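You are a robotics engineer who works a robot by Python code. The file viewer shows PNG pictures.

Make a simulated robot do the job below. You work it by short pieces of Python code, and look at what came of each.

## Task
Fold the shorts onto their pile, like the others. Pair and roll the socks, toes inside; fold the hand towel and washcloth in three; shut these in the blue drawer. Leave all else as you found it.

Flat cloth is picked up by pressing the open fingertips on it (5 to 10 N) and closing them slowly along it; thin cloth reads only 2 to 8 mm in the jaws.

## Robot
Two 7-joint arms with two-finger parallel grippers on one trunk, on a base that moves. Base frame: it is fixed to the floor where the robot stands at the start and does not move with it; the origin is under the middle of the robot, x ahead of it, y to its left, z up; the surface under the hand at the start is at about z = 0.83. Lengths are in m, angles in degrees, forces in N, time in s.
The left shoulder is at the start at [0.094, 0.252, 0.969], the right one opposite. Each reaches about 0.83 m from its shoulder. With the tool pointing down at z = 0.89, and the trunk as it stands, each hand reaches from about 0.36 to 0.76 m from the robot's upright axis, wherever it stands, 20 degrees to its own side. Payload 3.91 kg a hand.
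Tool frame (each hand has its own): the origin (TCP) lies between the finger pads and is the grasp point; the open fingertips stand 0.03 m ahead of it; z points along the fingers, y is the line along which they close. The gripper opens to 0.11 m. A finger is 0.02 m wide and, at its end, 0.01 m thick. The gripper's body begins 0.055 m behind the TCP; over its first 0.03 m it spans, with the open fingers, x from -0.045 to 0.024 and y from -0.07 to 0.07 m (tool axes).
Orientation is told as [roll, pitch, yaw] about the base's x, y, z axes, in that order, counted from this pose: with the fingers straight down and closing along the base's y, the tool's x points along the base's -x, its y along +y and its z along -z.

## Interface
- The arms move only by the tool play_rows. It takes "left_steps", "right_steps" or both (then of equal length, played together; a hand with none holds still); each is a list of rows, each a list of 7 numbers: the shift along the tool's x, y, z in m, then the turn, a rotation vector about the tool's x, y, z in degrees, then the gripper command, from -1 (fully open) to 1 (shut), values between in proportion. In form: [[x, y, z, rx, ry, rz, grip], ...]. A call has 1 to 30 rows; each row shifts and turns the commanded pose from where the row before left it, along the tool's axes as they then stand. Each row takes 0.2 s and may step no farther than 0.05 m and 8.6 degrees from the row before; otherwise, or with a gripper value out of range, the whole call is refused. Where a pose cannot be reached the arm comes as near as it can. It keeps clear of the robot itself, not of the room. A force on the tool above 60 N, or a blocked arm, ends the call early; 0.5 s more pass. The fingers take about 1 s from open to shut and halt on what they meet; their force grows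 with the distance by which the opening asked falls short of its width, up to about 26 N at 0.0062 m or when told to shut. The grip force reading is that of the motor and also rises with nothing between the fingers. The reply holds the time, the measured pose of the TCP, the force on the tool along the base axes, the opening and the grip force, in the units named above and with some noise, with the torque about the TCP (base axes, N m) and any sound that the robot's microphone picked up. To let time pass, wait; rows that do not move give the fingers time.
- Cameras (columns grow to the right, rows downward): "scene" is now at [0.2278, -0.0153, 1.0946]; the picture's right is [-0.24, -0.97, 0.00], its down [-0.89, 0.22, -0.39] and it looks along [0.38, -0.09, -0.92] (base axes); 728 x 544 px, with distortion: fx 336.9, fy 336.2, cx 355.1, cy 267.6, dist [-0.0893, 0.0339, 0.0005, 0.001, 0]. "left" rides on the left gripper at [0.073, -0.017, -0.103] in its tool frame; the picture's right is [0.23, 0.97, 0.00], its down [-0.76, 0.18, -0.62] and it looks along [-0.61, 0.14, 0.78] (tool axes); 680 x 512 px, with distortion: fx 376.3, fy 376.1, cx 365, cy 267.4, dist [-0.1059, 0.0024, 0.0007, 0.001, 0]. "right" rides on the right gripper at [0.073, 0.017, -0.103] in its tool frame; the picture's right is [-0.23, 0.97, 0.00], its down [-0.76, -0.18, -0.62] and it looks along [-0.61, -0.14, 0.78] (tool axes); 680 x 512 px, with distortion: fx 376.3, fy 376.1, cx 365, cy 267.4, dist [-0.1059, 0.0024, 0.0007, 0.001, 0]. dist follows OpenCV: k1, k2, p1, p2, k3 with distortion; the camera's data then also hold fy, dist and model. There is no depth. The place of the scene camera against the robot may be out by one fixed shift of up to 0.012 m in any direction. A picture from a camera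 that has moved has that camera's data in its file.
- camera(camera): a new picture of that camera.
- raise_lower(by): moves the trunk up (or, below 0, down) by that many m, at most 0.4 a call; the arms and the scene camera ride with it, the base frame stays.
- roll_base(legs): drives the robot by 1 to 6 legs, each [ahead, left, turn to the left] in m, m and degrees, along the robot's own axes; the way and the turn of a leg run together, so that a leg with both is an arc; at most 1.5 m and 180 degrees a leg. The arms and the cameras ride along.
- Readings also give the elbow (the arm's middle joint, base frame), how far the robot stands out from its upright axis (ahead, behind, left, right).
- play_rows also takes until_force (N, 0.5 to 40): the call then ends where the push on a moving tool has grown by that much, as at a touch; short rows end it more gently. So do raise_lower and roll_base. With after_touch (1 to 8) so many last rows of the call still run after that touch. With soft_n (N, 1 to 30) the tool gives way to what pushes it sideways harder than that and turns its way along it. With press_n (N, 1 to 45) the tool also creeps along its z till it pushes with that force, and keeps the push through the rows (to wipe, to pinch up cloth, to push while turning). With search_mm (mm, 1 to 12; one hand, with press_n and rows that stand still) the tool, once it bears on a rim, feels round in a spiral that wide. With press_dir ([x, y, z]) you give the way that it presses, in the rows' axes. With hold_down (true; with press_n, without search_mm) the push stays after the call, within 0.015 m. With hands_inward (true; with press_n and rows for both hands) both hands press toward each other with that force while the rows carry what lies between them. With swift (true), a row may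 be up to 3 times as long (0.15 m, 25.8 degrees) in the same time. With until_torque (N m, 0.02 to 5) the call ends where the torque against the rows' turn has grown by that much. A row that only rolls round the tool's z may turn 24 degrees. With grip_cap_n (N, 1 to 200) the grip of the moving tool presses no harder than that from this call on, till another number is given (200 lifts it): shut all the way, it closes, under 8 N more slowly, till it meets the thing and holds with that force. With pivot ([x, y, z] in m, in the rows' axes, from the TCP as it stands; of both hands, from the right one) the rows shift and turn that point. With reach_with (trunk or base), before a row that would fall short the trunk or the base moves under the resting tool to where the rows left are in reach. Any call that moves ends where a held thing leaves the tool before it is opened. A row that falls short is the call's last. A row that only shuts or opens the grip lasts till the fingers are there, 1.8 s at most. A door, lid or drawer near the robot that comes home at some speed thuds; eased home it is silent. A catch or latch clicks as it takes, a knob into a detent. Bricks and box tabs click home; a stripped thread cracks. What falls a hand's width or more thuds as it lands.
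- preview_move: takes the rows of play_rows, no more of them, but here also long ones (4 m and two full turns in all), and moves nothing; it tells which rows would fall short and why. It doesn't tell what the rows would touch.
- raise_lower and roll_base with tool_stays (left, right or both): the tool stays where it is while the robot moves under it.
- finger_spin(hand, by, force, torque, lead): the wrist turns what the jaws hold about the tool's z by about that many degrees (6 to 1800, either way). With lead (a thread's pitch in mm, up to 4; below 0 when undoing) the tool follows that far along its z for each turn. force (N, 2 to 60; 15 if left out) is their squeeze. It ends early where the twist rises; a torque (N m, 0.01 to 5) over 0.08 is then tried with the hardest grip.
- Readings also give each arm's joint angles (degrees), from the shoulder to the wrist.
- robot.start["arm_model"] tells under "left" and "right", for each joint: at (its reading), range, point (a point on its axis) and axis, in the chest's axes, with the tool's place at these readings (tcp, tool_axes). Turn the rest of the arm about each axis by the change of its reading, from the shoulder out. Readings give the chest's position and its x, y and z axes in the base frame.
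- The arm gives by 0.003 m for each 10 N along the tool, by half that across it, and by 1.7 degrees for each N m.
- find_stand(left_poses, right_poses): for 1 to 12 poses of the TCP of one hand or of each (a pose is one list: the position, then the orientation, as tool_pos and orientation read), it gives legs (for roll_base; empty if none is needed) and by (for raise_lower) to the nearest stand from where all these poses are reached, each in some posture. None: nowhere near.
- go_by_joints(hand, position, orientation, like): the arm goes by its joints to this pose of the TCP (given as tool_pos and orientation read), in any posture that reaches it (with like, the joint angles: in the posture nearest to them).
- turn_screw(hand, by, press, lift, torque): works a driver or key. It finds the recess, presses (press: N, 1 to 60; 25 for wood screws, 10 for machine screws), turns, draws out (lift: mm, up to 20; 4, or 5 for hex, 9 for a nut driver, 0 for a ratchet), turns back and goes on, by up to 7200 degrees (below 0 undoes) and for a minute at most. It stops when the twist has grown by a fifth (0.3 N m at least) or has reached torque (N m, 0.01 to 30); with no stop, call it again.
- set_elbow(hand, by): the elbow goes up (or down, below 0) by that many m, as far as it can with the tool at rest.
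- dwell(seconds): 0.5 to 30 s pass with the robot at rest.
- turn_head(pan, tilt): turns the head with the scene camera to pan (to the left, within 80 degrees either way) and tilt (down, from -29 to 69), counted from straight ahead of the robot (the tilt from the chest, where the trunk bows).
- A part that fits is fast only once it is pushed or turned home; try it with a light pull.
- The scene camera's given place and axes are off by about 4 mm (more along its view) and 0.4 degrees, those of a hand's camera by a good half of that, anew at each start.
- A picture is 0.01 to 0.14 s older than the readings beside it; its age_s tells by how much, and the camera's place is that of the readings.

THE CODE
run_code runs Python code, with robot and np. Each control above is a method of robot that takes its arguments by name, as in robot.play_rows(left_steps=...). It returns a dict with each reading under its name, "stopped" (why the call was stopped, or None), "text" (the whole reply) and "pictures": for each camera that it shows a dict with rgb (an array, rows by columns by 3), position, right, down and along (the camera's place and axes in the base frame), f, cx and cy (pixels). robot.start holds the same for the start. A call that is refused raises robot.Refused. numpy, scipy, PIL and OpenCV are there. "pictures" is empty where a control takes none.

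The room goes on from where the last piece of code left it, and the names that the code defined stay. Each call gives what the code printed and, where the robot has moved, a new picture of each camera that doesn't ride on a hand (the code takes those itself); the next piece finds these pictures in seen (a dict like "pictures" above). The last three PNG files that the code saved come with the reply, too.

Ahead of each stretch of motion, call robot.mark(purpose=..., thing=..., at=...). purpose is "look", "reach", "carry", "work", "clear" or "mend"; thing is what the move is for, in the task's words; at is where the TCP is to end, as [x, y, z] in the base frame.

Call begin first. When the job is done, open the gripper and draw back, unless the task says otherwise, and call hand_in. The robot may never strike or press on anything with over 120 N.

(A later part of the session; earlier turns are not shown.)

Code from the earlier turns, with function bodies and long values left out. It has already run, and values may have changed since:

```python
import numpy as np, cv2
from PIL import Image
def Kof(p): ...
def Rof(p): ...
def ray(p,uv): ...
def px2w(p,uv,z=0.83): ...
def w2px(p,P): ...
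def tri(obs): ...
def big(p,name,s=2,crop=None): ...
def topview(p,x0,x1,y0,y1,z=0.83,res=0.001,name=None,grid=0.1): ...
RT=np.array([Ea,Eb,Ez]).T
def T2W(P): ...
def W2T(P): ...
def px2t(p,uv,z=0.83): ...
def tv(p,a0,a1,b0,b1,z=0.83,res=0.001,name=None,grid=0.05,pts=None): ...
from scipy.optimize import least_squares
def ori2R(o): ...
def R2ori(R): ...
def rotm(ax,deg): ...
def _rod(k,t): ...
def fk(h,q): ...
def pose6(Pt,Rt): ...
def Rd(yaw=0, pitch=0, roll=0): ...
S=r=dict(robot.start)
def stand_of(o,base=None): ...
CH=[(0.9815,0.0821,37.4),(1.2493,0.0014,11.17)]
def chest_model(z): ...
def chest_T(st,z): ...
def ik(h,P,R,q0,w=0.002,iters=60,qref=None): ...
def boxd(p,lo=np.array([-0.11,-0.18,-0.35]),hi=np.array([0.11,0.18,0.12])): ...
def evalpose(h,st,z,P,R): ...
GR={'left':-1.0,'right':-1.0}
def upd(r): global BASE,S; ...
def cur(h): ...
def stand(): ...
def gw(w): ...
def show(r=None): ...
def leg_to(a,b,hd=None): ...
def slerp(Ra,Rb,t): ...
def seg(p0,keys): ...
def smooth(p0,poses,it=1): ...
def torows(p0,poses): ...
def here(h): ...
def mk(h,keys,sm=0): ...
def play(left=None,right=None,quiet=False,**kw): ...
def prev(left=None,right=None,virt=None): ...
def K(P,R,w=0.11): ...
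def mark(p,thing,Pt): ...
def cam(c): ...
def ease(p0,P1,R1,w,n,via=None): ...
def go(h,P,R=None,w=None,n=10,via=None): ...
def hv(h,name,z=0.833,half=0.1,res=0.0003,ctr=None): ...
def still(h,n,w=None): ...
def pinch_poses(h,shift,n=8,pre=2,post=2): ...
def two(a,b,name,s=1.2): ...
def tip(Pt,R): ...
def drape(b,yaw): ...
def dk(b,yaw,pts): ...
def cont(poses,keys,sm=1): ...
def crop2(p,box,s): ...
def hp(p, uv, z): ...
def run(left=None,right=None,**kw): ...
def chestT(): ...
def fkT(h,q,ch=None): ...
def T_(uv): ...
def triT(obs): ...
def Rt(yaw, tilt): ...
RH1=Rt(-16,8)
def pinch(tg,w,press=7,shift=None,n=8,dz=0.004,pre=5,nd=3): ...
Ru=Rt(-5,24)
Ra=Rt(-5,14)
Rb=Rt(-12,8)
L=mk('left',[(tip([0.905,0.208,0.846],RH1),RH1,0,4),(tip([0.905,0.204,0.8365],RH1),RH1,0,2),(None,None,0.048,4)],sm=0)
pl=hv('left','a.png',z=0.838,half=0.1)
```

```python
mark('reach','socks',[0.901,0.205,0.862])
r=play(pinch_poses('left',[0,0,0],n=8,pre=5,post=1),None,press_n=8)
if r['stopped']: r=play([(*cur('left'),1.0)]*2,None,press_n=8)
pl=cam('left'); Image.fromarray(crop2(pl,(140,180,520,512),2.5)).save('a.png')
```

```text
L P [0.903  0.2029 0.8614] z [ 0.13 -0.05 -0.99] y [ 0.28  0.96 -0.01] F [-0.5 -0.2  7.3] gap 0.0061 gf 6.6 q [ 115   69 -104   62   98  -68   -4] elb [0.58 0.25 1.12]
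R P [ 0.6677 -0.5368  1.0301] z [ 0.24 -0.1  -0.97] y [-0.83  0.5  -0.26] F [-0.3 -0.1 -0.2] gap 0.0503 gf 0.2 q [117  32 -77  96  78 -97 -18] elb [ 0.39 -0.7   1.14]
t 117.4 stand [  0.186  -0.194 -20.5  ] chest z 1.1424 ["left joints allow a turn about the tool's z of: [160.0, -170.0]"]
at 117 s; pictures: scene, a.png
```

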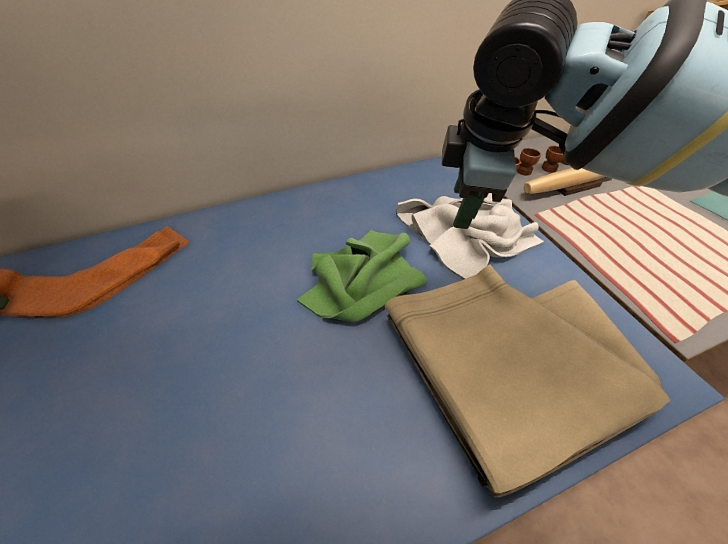

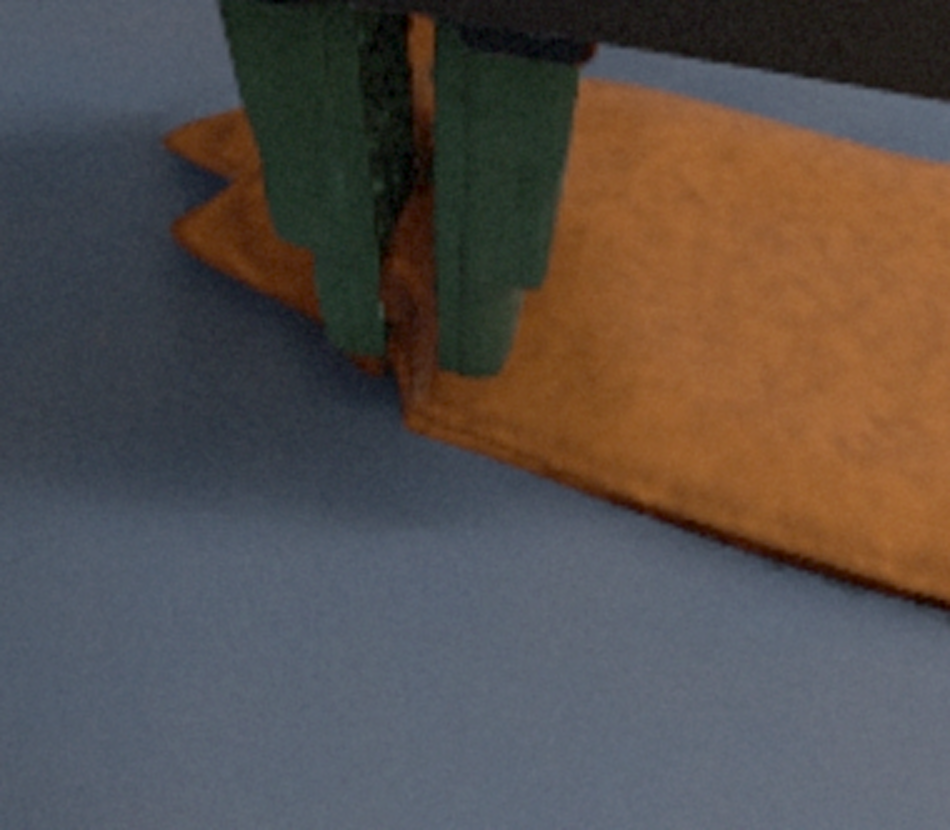

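```python
def spinpose(tgt,el,ch):
    def f(x):
        p,R,pts,axs=fkT('right',np.r_[x,0,0,0],ch); return np.r_[p-tgt,0.3*(R[2,2]-np.sin(np.radians(el)))]
    o=least_squares(f,[70,50,-70,110],bounds=([-60,-20,-140,5],[165,140,140,140]))
    p,R,pts,axs=fkT('right',np.r_[o.x,0,0,0],ch)
    up=np.array([0,0,1.])-R[2,2]*R[:,2]
    s=np.degrees(np.arctan2(up@R[:,1],up@R[:,0]))   # j5+j7 at which the camera is on top
    return o.x,p,R,pts,s,o.cost
for zc in (1.143,1.2,1.25):
  ch0=chest_T((0,0,0),zc)
  for tgt in ([0.50,-0.03,1.2],[0.50,-0.03,1.15],[0.55,-0.05,1.2],[0.48,-0.03,1.1]):
    for el in (0,):
        x,p,R,pts,s,c=spinpose(np.array(tgt),el,ch0)
        print(zc,tgt,el,np.round(x),'yaw',round(np.degrees(np.arctan2(R[1,2],R[0,2]))),'elbow',np.round(pts[3],2),'cam up at',round(s),round(c,6))
```

```text
1.143 [0.5, -0.03, 1.2] 0 [132.  50. -96. 120.] yaw 70 elbow [ 0.3  -0.49  1.19] cam up at -79 0.0
1.143 [0.5, -0.03, 1.15] 0 [121.  50. -91. 120.] yaw 70 elbow [ 0.3  -0.49  1.15] cam up at -87 0.0
1.143 [0.55, -0.05, 1.2] 0 [132.  49. -97. 113.] yaw 64 elbow [ 0.3  -0.48  1.19] cam up at -79 0.0
1.143 [0.48, -0.03, 1.1] 0 [109.  51. -87. 123.] yaw 72 elbow [ 0.3  -0.49  1.1 ] cam up at -96 0.0
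1.2 [0.5, -0.03, 1.2] 0 [111.  48. -91. 117.] yaw 68 elbow [ 0.29 -0.48  1.2 ] cam up at -89 0.0
1.2 [0.5, -0.03, 1.15] 0 [100.  48. -86. 116.] yaw 68 elbow [ 0.29 -0.48  1.15] cam up at -97 0.0
1.2 [0.55, -0.05, 1.2] 0 [111.  47. -91. 110.] yaw 62 elbow [ 0.29 -0.48  1.2 ] cam up at -89 0.0
1.2 [0.48, -0.03, 1.1] 0 [ 88.  49. -81. 118.] yaw 69 elbow [ 0.27 -0.48  1.11] cam up at -106 0.0
1.25 [0.5, -0.03, 1.2] 0 [ 91.  46. -86. 112.] yaw 66 elbow [ 0.27 -0.47  1.2 ] cam up at -98 0.0
1.25 [0.5, -0.03, 1.15] 0 [ 80.  45. -80. 111.] yaw 65 elbow [ 0.26 -0.47  1.16] cam up at -106 0.0
1.25 [0.55, -0.05, 1.2] 0 [ 91.  45. -85. 105.] yaw 60 elbow [ 0.27 -0.47  1.2 ] cam up at -97 0.0
1.25 [0.48, -0.03, 1.1] 0 [ 68.  45. -75. 112.] yaw 64 elbow [ 0.24 -0.47  1.11] cam up at -115 0.0
at 117 s; pictures: none, as the robot has not moved
```

```python
Rw=Rt(-70,8)
L=go('left',tip([0.79,0.02,1.125],Rw),Rw,0,14,via=[[0.89,0.12,1.02]])
mark('carry','socks',[0.71,-0.19,1.257])
r=run(L,None)
if not r['stopped']:
    r=upd(robot.raise_lower(by=0.10)); show()
pl=cam('left'); Image.fromarray(crop2(pl,(0,0,680,512),1.5)).save('a.png')
c,Rc=chestT(); CH.append((S['chest position'][2],float((rotm([0,0,1],-stand()[2])@(c-np.r_[stand()[:2],0]))[0]),float(np.degrees(np.arccos(Rc[2,2]))))); print(CH)
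```

```text
L P [0.7877 0.024  1.1507] z [ 0.05 -0.13 -0.99] y [0.94 0.34 0.  ] F [-0.4  0.2 -0.2] gap 0.0048 gf 25.2 q [ 144   66  -90   92  106 -107  -20] elb [0.58 0.24 1.21]
R P [ 0.6683 -0.5363  1.03  ] z [ 0.24 -0.1  -0.97] y [-0.83  0.5  -0.26] F [-0.  -0.1  0.3] gap 0.0503 gf 0.0 q [117  32 -77  96  78 -97 -18] elb [ 0.39 -0.7   1.14]
t 120.6 stand [  0.186  -0.194 -20.5  ] chest z 1.1425 ["left joints allow a turn about the tool's z of: [150.0, -190.0]"]
L P [0.7894 0.024  1.2475] z [ 0.05 -0.13 -0.99] y [0.94 0.35 0.  ] F [-0.   0.2  0.6] gap 0.0048 gf 25.8 q [ 106   58  -62   82   92 -115  -22] elb [0.57 0.21 1.27]
R P [ 0.669  -0.5362  1.1277] z [ 0.24 -0.1  -0.97] y [-0.83  0.5  -0.25] F [0.1 0.2 0.2] gap 0.0503 gf 0.2 q [  90   24  -61   84   63 -104  -30] elb [ 0.37 -0.65  1.2 ]
t 122.6 stand [  0.186  -0.194 -20.5  ] chest z 1.2481 []
[(0.9815, 0.0821, 37.4), (1.2493, 0.0014, 11.17), (1.1428, 0.05, 27.04), (1.2481, 0.0026561299899422516, 11.564399342411296)]
at 123 s; pictures: scene, a.png
```

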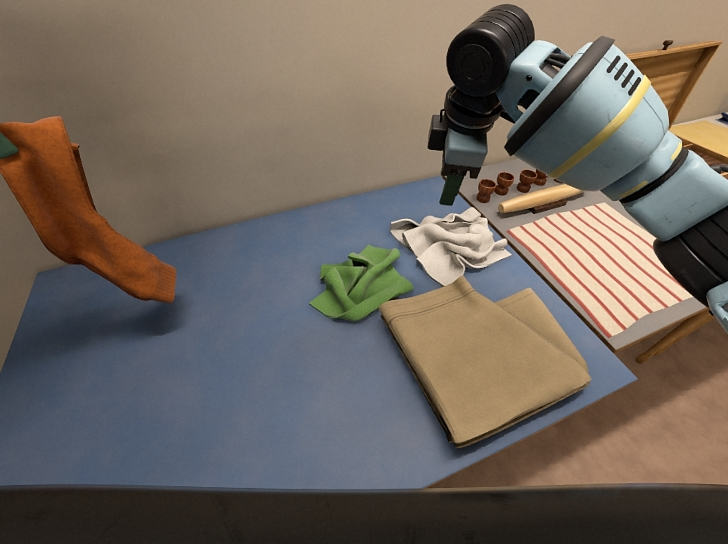

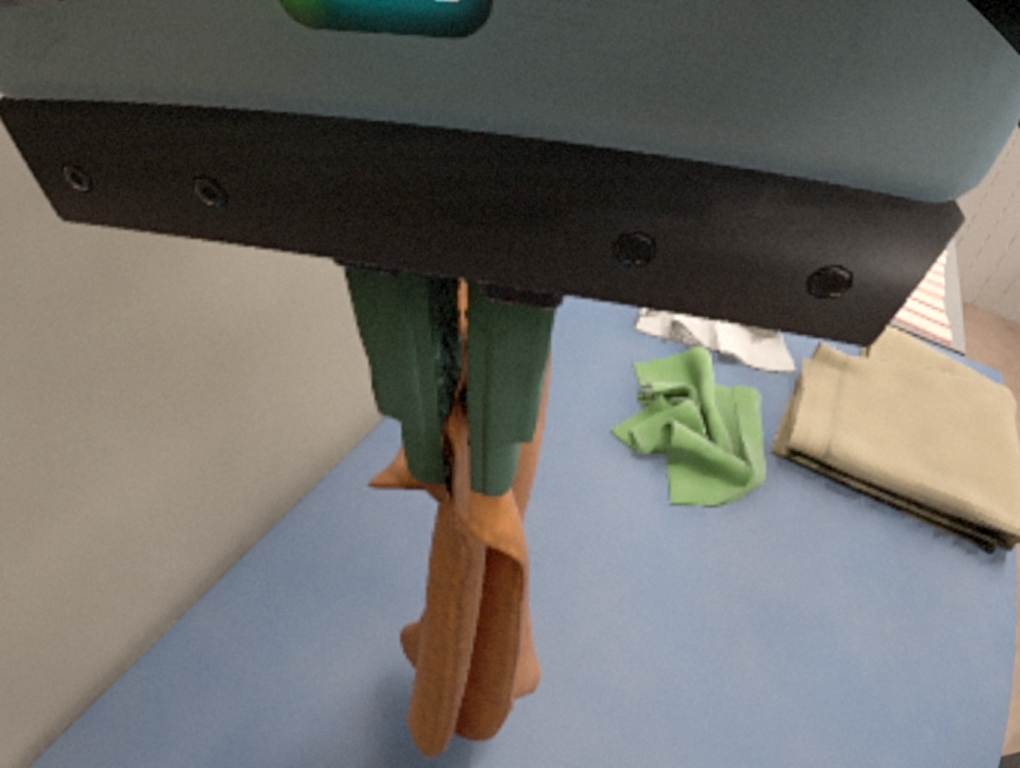

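```python
CH.pop(1)
def rel2T(v):
    st=stand(); return np.array([st[0],st[1],0])+rotm([0,0,1],st[2])@np.array(v,float)
x,p,R,pts,s,c=spinpose(rel2T([0.49,0.08,1.185]),-3,chestT())
ssum=s-180; qS=np.r_[x,ssum/2+20,0,ssum/2-20]
PS,RS,pts,_=fkT('right',qS); print(qS,PS,'\n',RS,'elbow',pts[3],'yaw',np.degrees(np.arctan2(RS[1,2],RS[0,2])))
q0=np.array(S['right_joint angles'])
P0=cur('right')[0]
for t in np.linspace(0,1,11):
    p,R,pts,_=fkT('right',q0+(qS-q0)*t); d=p-P0; u=(PS-P0)/np.linalg.norm(PS-P0)
    print(round(t,1),p,np.round(R[:,2],2),'off line',round(np.linalg.norm(d-(d@u)*u),3))
yawS=np.degrees(np.arctan2(RS[1,2],RS[0,2]))
RL=Rt(yawS-180,6); ax=RS[:,2]
tipL=PS+ax*(0.03+0.018)+[0,0,-0.002]
print(tipL,prev([K(tip(tipL+ax*0.1,RL),RL,0),K(tip(tipL,RL),RL,0)],None))
```

```text
[  96.0123   28.9767  -91.5136  103.0414 -117.8294    0.     -157.8294] [ 0.6733 -0.2903  1.185 ] 
 [[-0.031  -0.8042  0.5936]
 [-0.042   0.5944  0.8031]
 [-0.9986 -0.     -0.0522]] elbow [ 0.3542 -0.6718  1.2139] yaw 53.53001422036912
0.0 [ 0.6695 -0.5357  1.128 ] [ 0.24 -0.1  -0.97] off line 0.0
0.1 [ 0.7169 -0.5625  1.1489] [ 0.51 -0.3  -0.81] off line 0.055
0.2 [ 0.7536 -0.5775  1.1903] [ 0.72 -0.43 -0.54] off line 0.11
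0.3 [ 0.7759 -0.5722  1.2431] [ 0.87 -0.45 -0.21] off line 0.161
0.4 [ 0.7821 -0.5438  1.2943] [ 0.93 -0.35  0.12] off line 0.199
0.5 [ 0.7734 -0.4954  1.3314] [ 0.91 -0.14  0.38] off line 0.215
0.6 [ 0.7534 -0.4356  1.3451] [0.84 0.14 0.52] off line 0.206
0.7 [ 0.7277 -0.3758  1.3317] [0.75 0.42 0.51] off line 0.171
0.8 [ 0.7024 -0.3272  1.2943] [0.66 0.65 0.38] off line 0.118
0.9 [ 0.6831 -0.2978  1.2415] [0.6  0.78 0.18] off line 0.057
1.0 [ 0.6733 -0.2903  1.185 ] [ 0.59  0.8  -0.05] off line 0.0
[ 0.7017 -0.2518  1.1805] every row is in reach
at 127 s; pictures: scene
```

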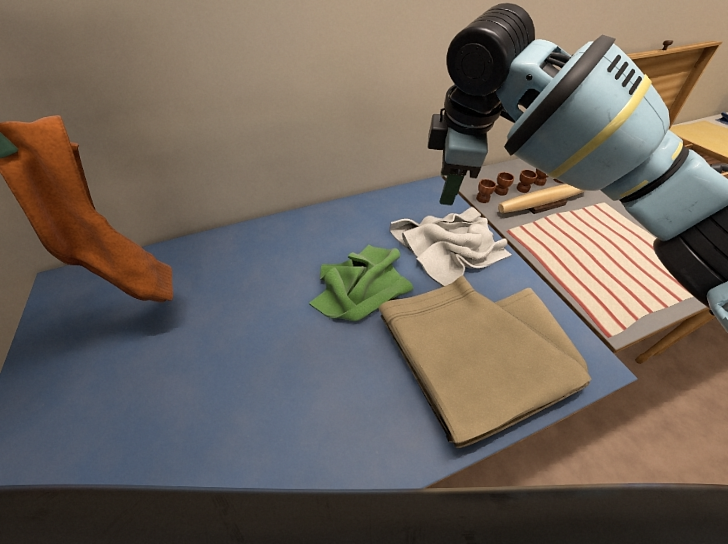

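```python
x,p,R,pts,s,c=spinpose(rel2T([0.47,0.14,1.19]),-3,chestT())
ssum=s-180; qS=np.r_[x,ssum+165,0,-165]
PS,RS,pts,_=fkT('right',qS); print(qS,PS)
def gbj(h,q):
    P,R,_,_=fkT(h,q)
    r=upd(robot.go_by_joints(hand=h,position=[float(v) for v in T2W(P)],orientation=[float(v) for v in R2ori(RT@R)],like=[float(v) for v in q])); show(r); return r
mark('reach','socks',PS)
r=gbj('right',qS)
```

```text
[  97.162    20.164   -92.153    98.8004 -109.6238    0.     -165.    ] [ 0.6755 -0.2271  1.19  ]
Traceback (most recent call last):
  File "code50", line 9, in <module>
    r=gbj('right',qS)
  File "code50", line 7, in gbj
    r=upd(robot.go_by_joints(hand=h,position=[float(v) for v in T2W(P)],orientation=[float(v) for v in R2ori(RT@R)],like=[float(v) for v in q])); show(r); return r
          ~~~~~~~~~~~~~~~~~~^^^^^^^^^^^^^^^^^^^^^^^^^^^^^^^^^^^^^^^^^^^^^^^^^^^^^^^^^^^^^^^^^^^^^^^^^^^^^^^^^^^^^^^^^^^^^^^^^^^^^^^^^^^^^^^^^^^
Refused: it found no way there; nothing moved
at 127 s; pictures: scene
```

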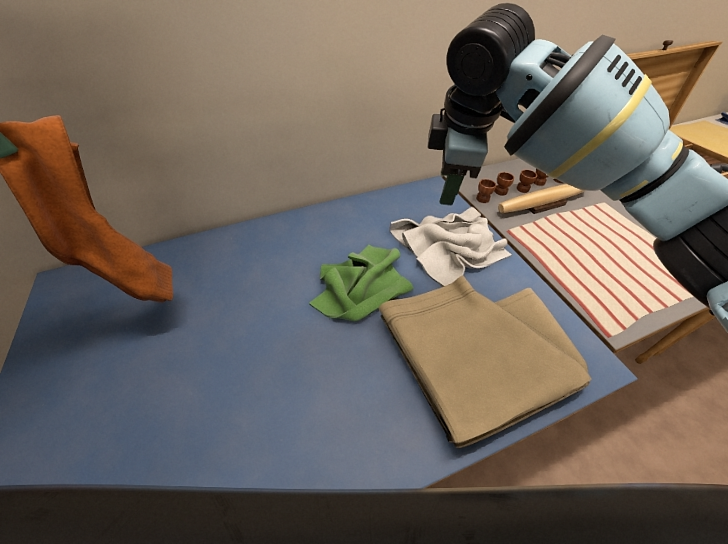

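```python
q0=np.array(S['right_joint angles']); q1=qS.copy(); q1[4]=40; q1[5]=-25; q1[6]=-150
n=22; po=[]
for i in range(1,n+1):
    u=i/n; e=0.6*u+0.4*(3*u*u-2*u**3); p,R,_,_=fkT('right',q0+(q1-q0)*e); po.append((p,R,gw(0.05+0.01*e)))
print(np.array([p for p,_,_ in po])[::3])
run(None,po)
try:
    r=gbj('right',qS)
except Exception as e: print(e)
```

```text
[[ 0.676  -0.5305  1.1273]
 [ 0.6995 -0.5088  1.1264]
 [ 0.7239 -0.4776  1.1278]
 [ 0.7426 -0.4376  1.1314]
 [ 0.7504 -0.3915  1.1352]
 [ 0.7454 -0.3449  1.1372]
 [ 0.7308 -0.3044  1.1367]
 [ 0.7132 -0.275   1.1346]]
Traceback (most recent call last):
  File "code51", line 7, in <module>
    run(None,po)
    ~~~^^^^^^^^^
  File "code33", line 8, in run
    return play(l,r_,**kw)
  File "code11", line 63, in play
    assert kw.get('swift') or (ms<=0.05 and (mr<=8.6 or pure)),(h,ms,mr)
           ^^^^^^^^^^^^^^^^^^^^^^^^^^^^^^^^^^^^^^^^^^^^^^^^^^^
AssertionError: ('right', np.float64(0.015818559285552432), np.float64(9.672778125343324))
at 127 s; pictures: scene
```

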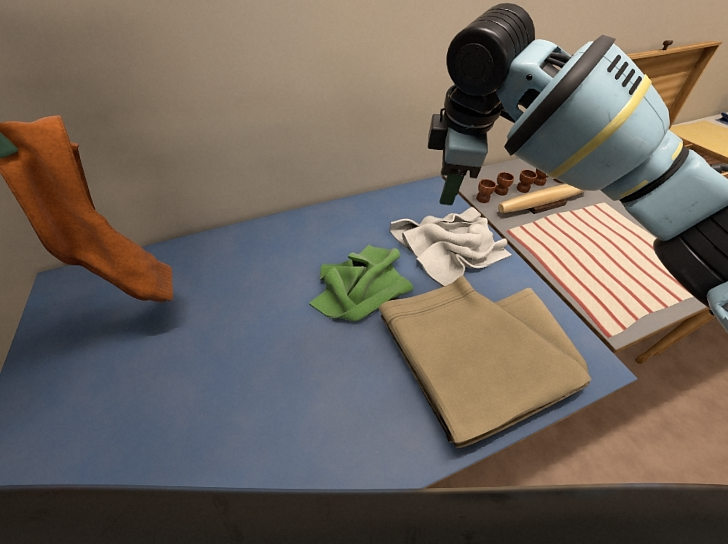

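```python
n=16; po=[]
for i in range(1,n+1):
    u=i/n; e=0.6*u+0.4*(3*u*u-2*u**3); p,R,_,_=fkT('right',q0+(q1-q0)*e); po.append((p,R,gw(0.05+0.01*e)))
run(None,po,swift=True)
try:
    r=gbj('right',qS)
except Exception as e: print(e)
```

```text
L P [0.7882 0.0243 1.2493] z [ 0.05 -0.13 -0.99] y [0.94 0.35 0.  ] F [ 0.   0.1 -0.1] gap 0.0048 gf 26.4 q [ 106   58  -62   82   92 -115  -22] elb [0.57 0.21 1.28]
R P [ 0.7113 -0.2749  1.1365] z [ 0.72  0.6  -0.34] y [ 0.69 -0.65  0.31] F [-0.4 -0.  -0.3] gap 0.0595 gf 0.1 q [  98   20  -93   99   40  -24 -149] elb [ 0.39 -0.63  1.22]
t 130.3 stand [  0.186  -0.194 -20.5  ] chest z 1.2483 ["right joints allow a turn about the tool's z of: [240.0, -150.0]"]
L P [0.788  0.0245 1.2496] z [ 0.05 -0.13 -0.99] y [0.94 0.35 0.  ] F [-0.2  0.1 -0.1] gap 0.0048 gf 26.0 q [ 106   58  -62   82   92 -115  -22] elb [0.57 0.21 1.28]
R P [ 0.6746 -0.227   1.1908] z [ 0.53  0.85 -0.05] y [-0.85  0.53 -0.  ] F [ 0.3 -0.3 -0.5] gap 0.0595 gf 0.1 q [  96   20  -91   99 -109    1 -167] elb [ 0.39 -0.63  1.22]
t 134.9 stand [  0.186  -0.194 -20.5  ] chest z 1.2486 []
at 135 s; pictures: scene
```

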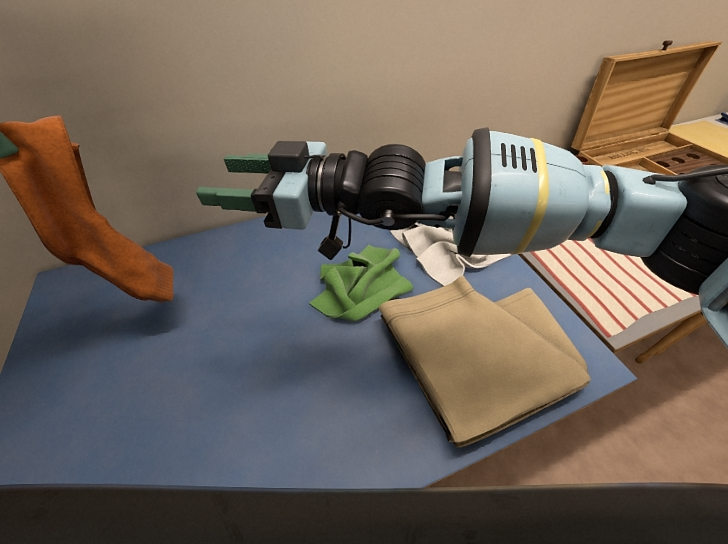

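```python
for tot in (330,450,600):
    n=int(tot/24)+1
    print(tot,robot.preview_move(right_steps=[[0,0,0,0,0,tot/n,GR['right']]]*n)['text'])
PS,RS=cur('right'); ax=RS[:,2]; yawS=np.degrees(np.arctan2(ax[1],ax[0]))
RL=Rt(yawS-180,6)
tipL=PS+ax*(0.03+0.018)+[0,0,-0.002]
L=go('left',tip(tipL+ax*0.06,RL),RL,0,14)
print(prev(L+[K(tip(tipL,RL),RL,0)],None))
mark('carry','socks',tip(tipL,RL))
run(L,None)
pl=cam('left'); pr=cam('right'); two(pl,pr,'a.png')
big(cam('scene'),'b.png',3.5,crop=(60,60,400,360))
```

```text
330 every row is in reach
450 every row is in reach
600 every row is in reach
every row is in reach
L P [ 0.7328 -0.1324  1.2142] z [-0.06 -0.09 -0.99] y [ 0.85 -0.53  0.  ] F [-0.1  0.  -0.4] gap 0.0048 gf 25.7 q [ 112   44  -78   89  103 -106  -53] elb [0.61 0.14 1.3 ]
R P [ 0.6745 -0.227   1.1909] z [ 0.53  0.85 -0.05] y [-0.85  0.53 -0.  ] F [-0.2 -0.2  0. ] gap 0.0595 gf 0.0 q [  96   20  -91   99 -109    1 -167] elb [ 0.39 -0.63  1.21]
t 138.1 stand [  0.186  -0.194 -20.5  ] chest z 1.248 ["left joints allow a turn about the tool's z of: [120.0, -230.0]"]
at 139 s; pictures: scene, a.png, b.png
```

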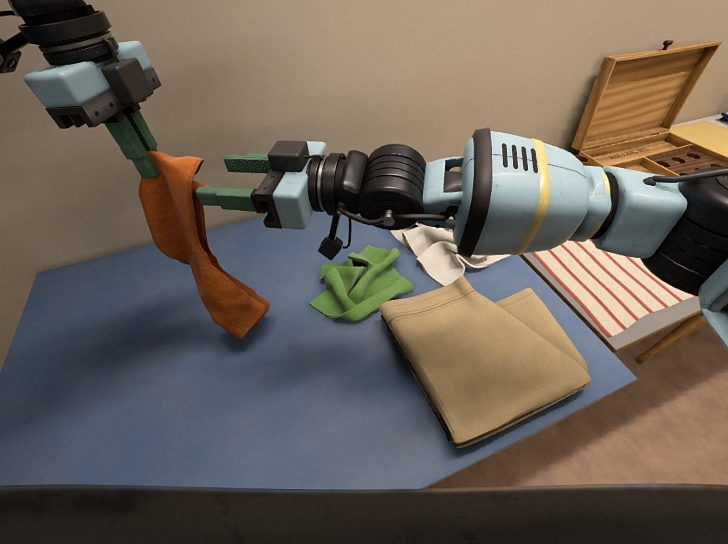

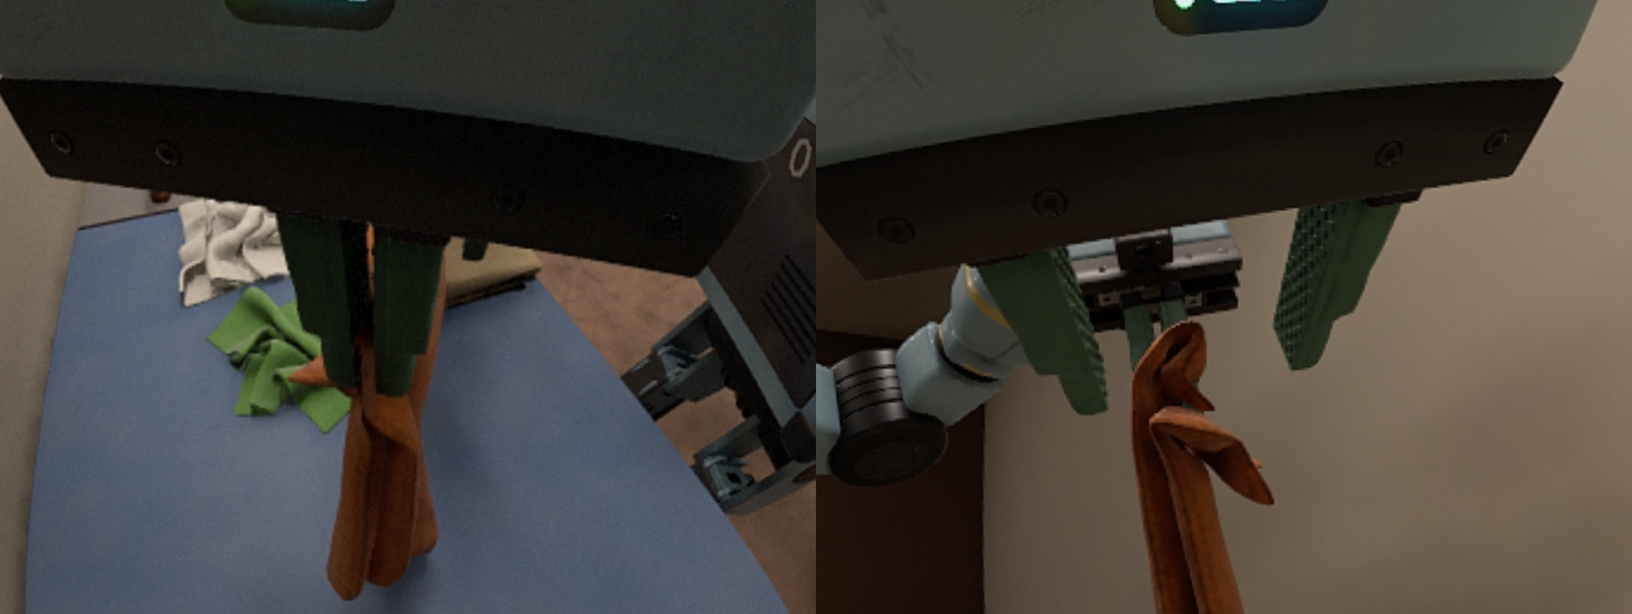

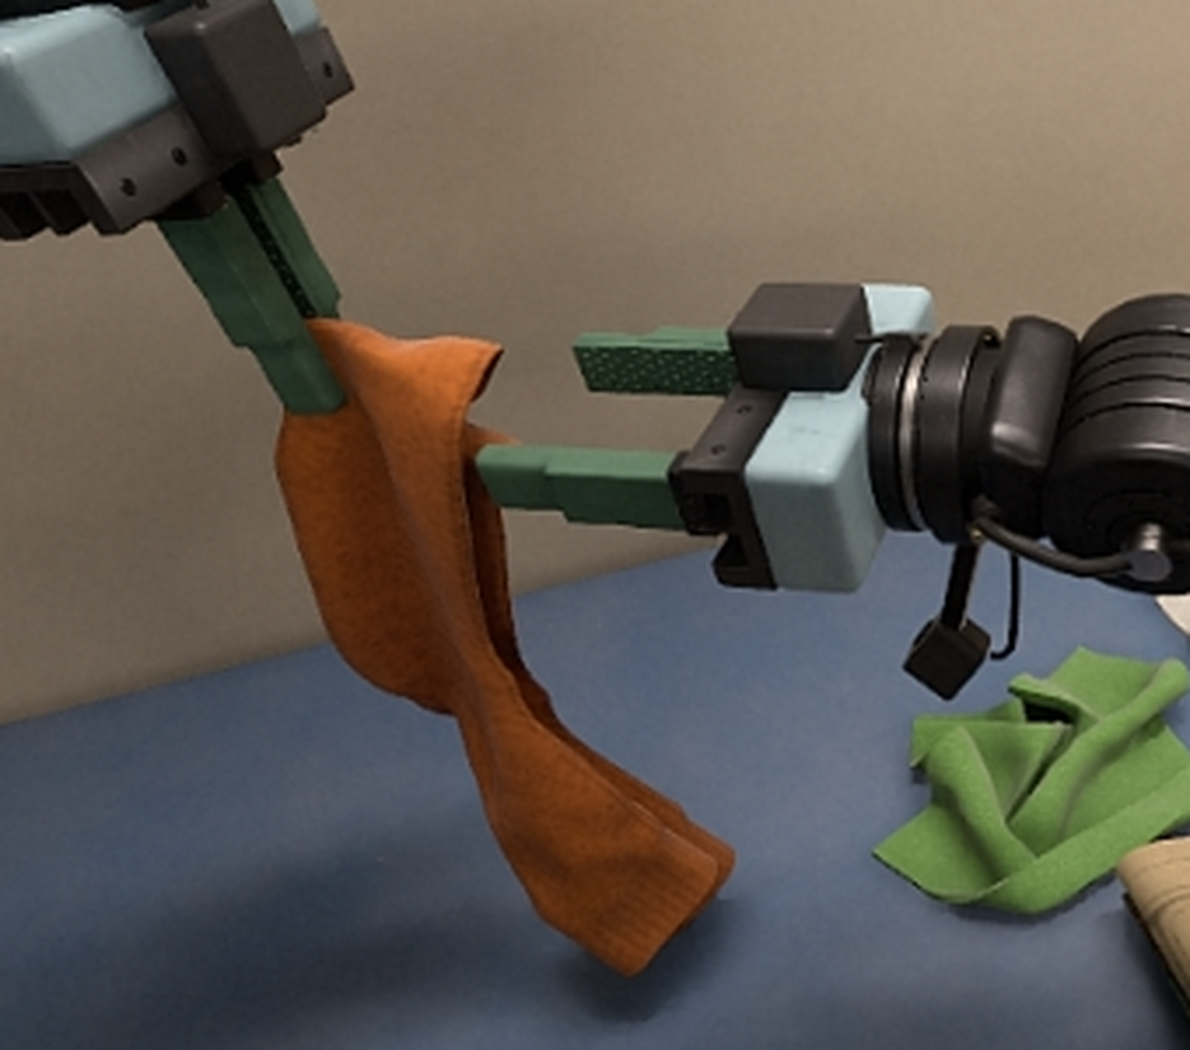

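```python
def px2tool(p,uv,h,z):
    P,R=cur(h); o=R.T@(W2T(p['position'])-P); d=W2T(ray(p,uv))@R; t=(z-o[2])/d[:,2]; return o+d*t[:,None]
sc=cam('scene')
for z in (0.045,0.06):
    print(z,px2tool(pr,[T_((282,345)),T_((316,269)),T_((330,341)),T_((378,418)),T_((265,330))],'right',z))
X,e=triT([(pr,T_((316,269))),(sc,(203.5,159))]); P,R=cur('right'); print('S2 top',R.T@(X-P),e)
PL,RLm=cur('left'); print('left tip in right tool',R.T@(PL+0.03*RLm[:,2]-P))
Image.fromarray(crop2(pr,(150,200,450,512),3)).save('a.png')
```

```text
0.045 [[ 0.0075  0.0153  0.045 ]
 [-0.0267 -0.0074  0.045 ]
 [ 0.0103 -0.0046  0.045 ]
 [ 0.0447 -0.0143  0.045 ]
 [-0.0008  0.0211  0.045 ]]
0.06 [[ 0.0009  0.0151  0.06  ]
 [-0.0368 -0.0098  0.06  ]
 [ 0.004  -0.0068  0.06  ]
 [ 0.0419 -0.0174  0.06  ]
 [-0.0083  0.0215  0.06  ]]
S2 top [-0.0223 -0.0064  0.0382] [array([-0.3,  0.4]), array([-0.1,  0.1])]
left tip in right tool [0.0011 0.0009 0.1081]
at 139 s; pictures: a.png
```

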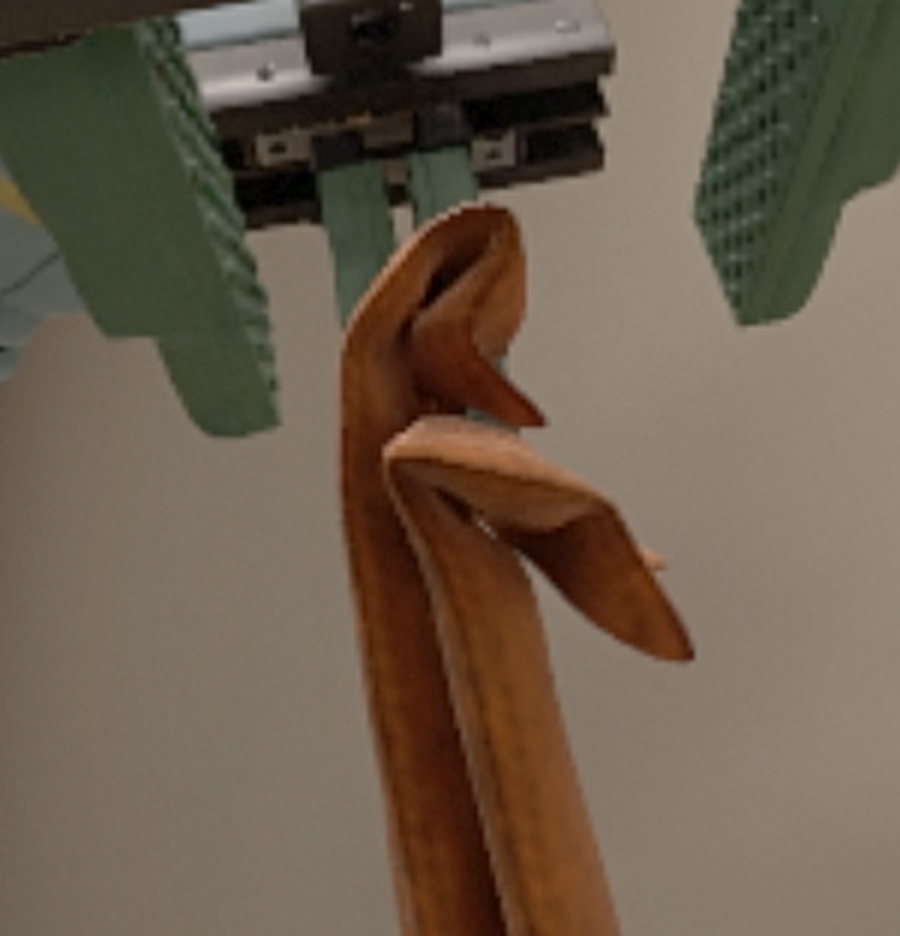

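```python
L=go('left',tip(tipL+[0,0,0.012]+RS[:,1]*(-0.002),RL),RL,0,6,via=[tip(tipL+ax*0.04+[0,0,0.012],RL)])
run(L,None)
mark('reach','socks',PS)
r=play(None,mk('right',[(None,None,0,5),(None,None,0,1)]))
if r['stopped']: r=play(None,[(*cur('right'),1.0)]*2)
pl=cam('left'); pr=cam('right'); two(pl,pr,'a.png')
big(cam('scene'),'b.png',3.5,crop=(100,60,440,360))
```

```text
L P [ 0.7031 -0.1846  1.2277] z [-0.06 -0.09 -0.99] y [ 0.85 -0.53  0.  ] F [0.  0.1 0. ] gap 0.0048 gf 26.3 q [ 116   38  -81   90  106 -103  -45] elb [0.61 0.11 1.32]
R P [ 0.6746 -0.227   1.1909] z [ 0.53  0.85 -0.05] y [-0.85  0.53 -0.  ] F [-0.1 -0.3 -0.2] gap 0.0595 gf 0.1 q [  96   20  -91   99 -109    1 -167] elb [ 0.39 -0.63  1.21]
t 141.0 stand [  0.186  -0.194 -20.5  ] chest z 1.2482 ["left joints allow a turn about the tool's z of: [130.0, -240.0]"]
L P [ 0.7038 -0.1848  1.2279] z [-0.05 -0.09 -0.99] y [ 0.85 -0.53  0.  ] F [ 2.2 -0.8 -0.3] gap 0.0048 gf 26.0 q [ 116   38  -81   90  106 -103  -46] elb [0.61 0.11 1.32]
R P [ 0.6735 -0.2268  1.1905] z [ 0.53  0.85 -0.05] y [-0.85  0.53 -0.  ] F [-2.2  0.6 -0.7] gap 0.0061 gf 15.3 q [  96   20  -91   99 -109    1 -167] elb [ 0.39 -0.63  1.22]
t 148.6 stand [  0.186  -0.194 -20.5  ] chest z 1.2482 ["right joints allow a turn about the tool's z of: [360.0, -60.0]"]
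at 149 s; pictures: scene, a.png, b.png
```

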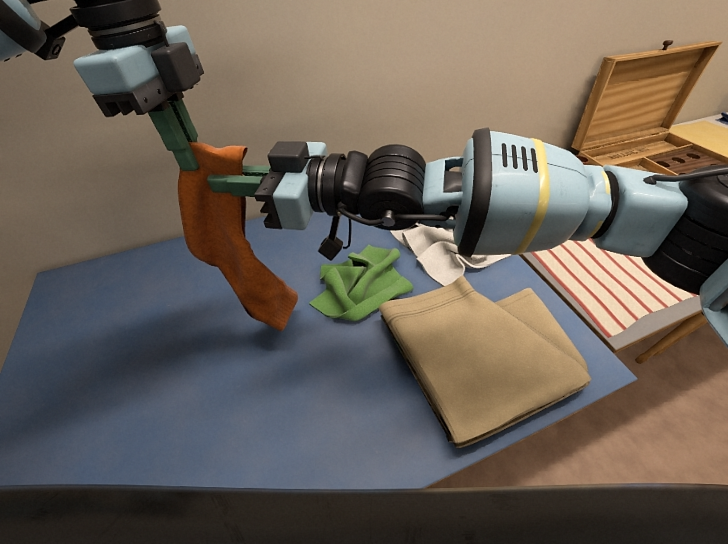

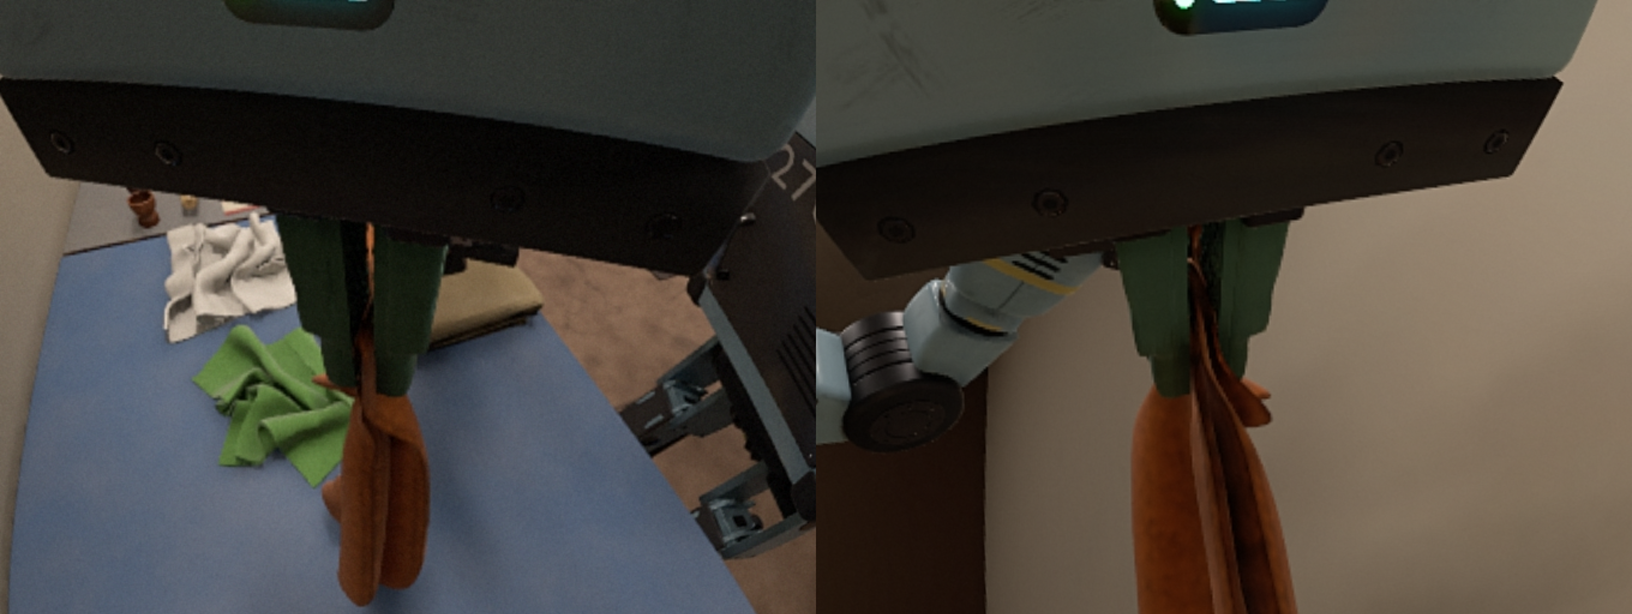

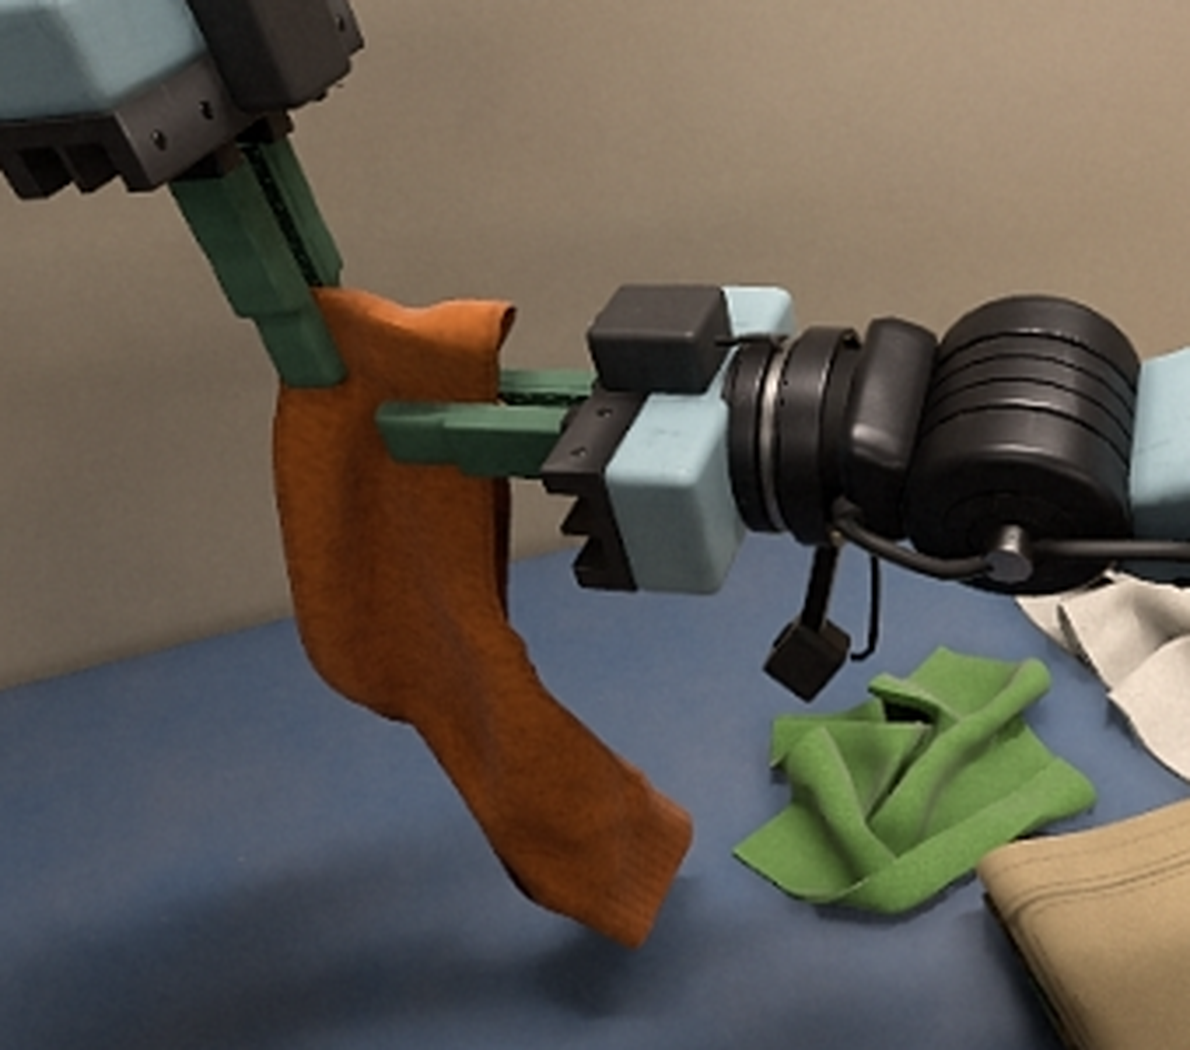

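```python
RLw=Rt(yawS-180,28); axh=np.array([ax[0],ax[1],0])/np.hypot(ax[0],ax[1])
L=mk('left',[(None,None,0.04,2),(tip(tipL+axh*0.085+[0,0,0.025],RLw),RLw,0.07,6)],sm=1)
mark('clear','socks',L[-1][0])
run(L,None)
def spin(deg,step=12):
    n=int(np.ceil(abs(deg)/step)); r=upd(robot.play_rows(right_steps=[[0,0,0,0,0,deg/n,GR['right']]]*n)); show(r); return r
def look_roll():
    pl=cam('left'); pr=cam('right'); two(pl,pr,'a.png'); big(cam('scene'),'b.png',4,crop=(130,100,380,340)); return pl,pr
mark('work','socks',PS)
spin(270); pl,pr=look_roll()
```

```text
L P [ 0.7521 -0.1015  1.2383] z [-0.25 -0.4  -0.88] y [ 0.85 -0.53 -0.  ] F [ 0.2 -0.3 -0.3] gap 0.0697 gf 0.1 q [ 109   50  -74   78  118 -102  -64] elb [0.6  0.17 1.29]
R P [ 0.6745 -0.2269  1.1909] z [ 0.53  0.85 -0.05] y [-0.85  0.53 -0.  ] F [-0.4 -0.1 -0.8] gap 0.0061 gf 15.8 q [  97   20  -92   99 -108    0 -166] elb [ 0.39 -0.63  1.22]
t 151.2 stand [  0.186  -0.194 -20.5  ] chest z 1.2491 ["left joints allow a turn about the tool's z of: [110.0, -260.0]"]
L P [ 0.7519 -0.1021  1.2379] z [-0.25 -0.4  -0.88] y [ 0.85 -0.53 -0.  ] F [ 0.1 -0.2 -0.4] gap 0.0697 gf 0.1 q [ 110   50  -74   79  118 -102  -63] elb [0.6  0.17 1.29]
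R P [ 0.6745 -0.2271  1.1906] z [ 0.53  0.85 -0.05] y [-0.03 -0.05 -1.  ] F [-0.4  0.4 -0.7] gap 0.0061 gf 15.0 q [  66   10  -53   99 -104   34   71] elb [ 0.37 -0.57  1.07]
t 156.4 stand [  0.186  -0.194 -20.5  ] chest z 1.2487 ["right joints allow a turn about the tool's z of: [110.0, -330.0]"]
at 158 s; pictures: scene, a.png, b.png
```

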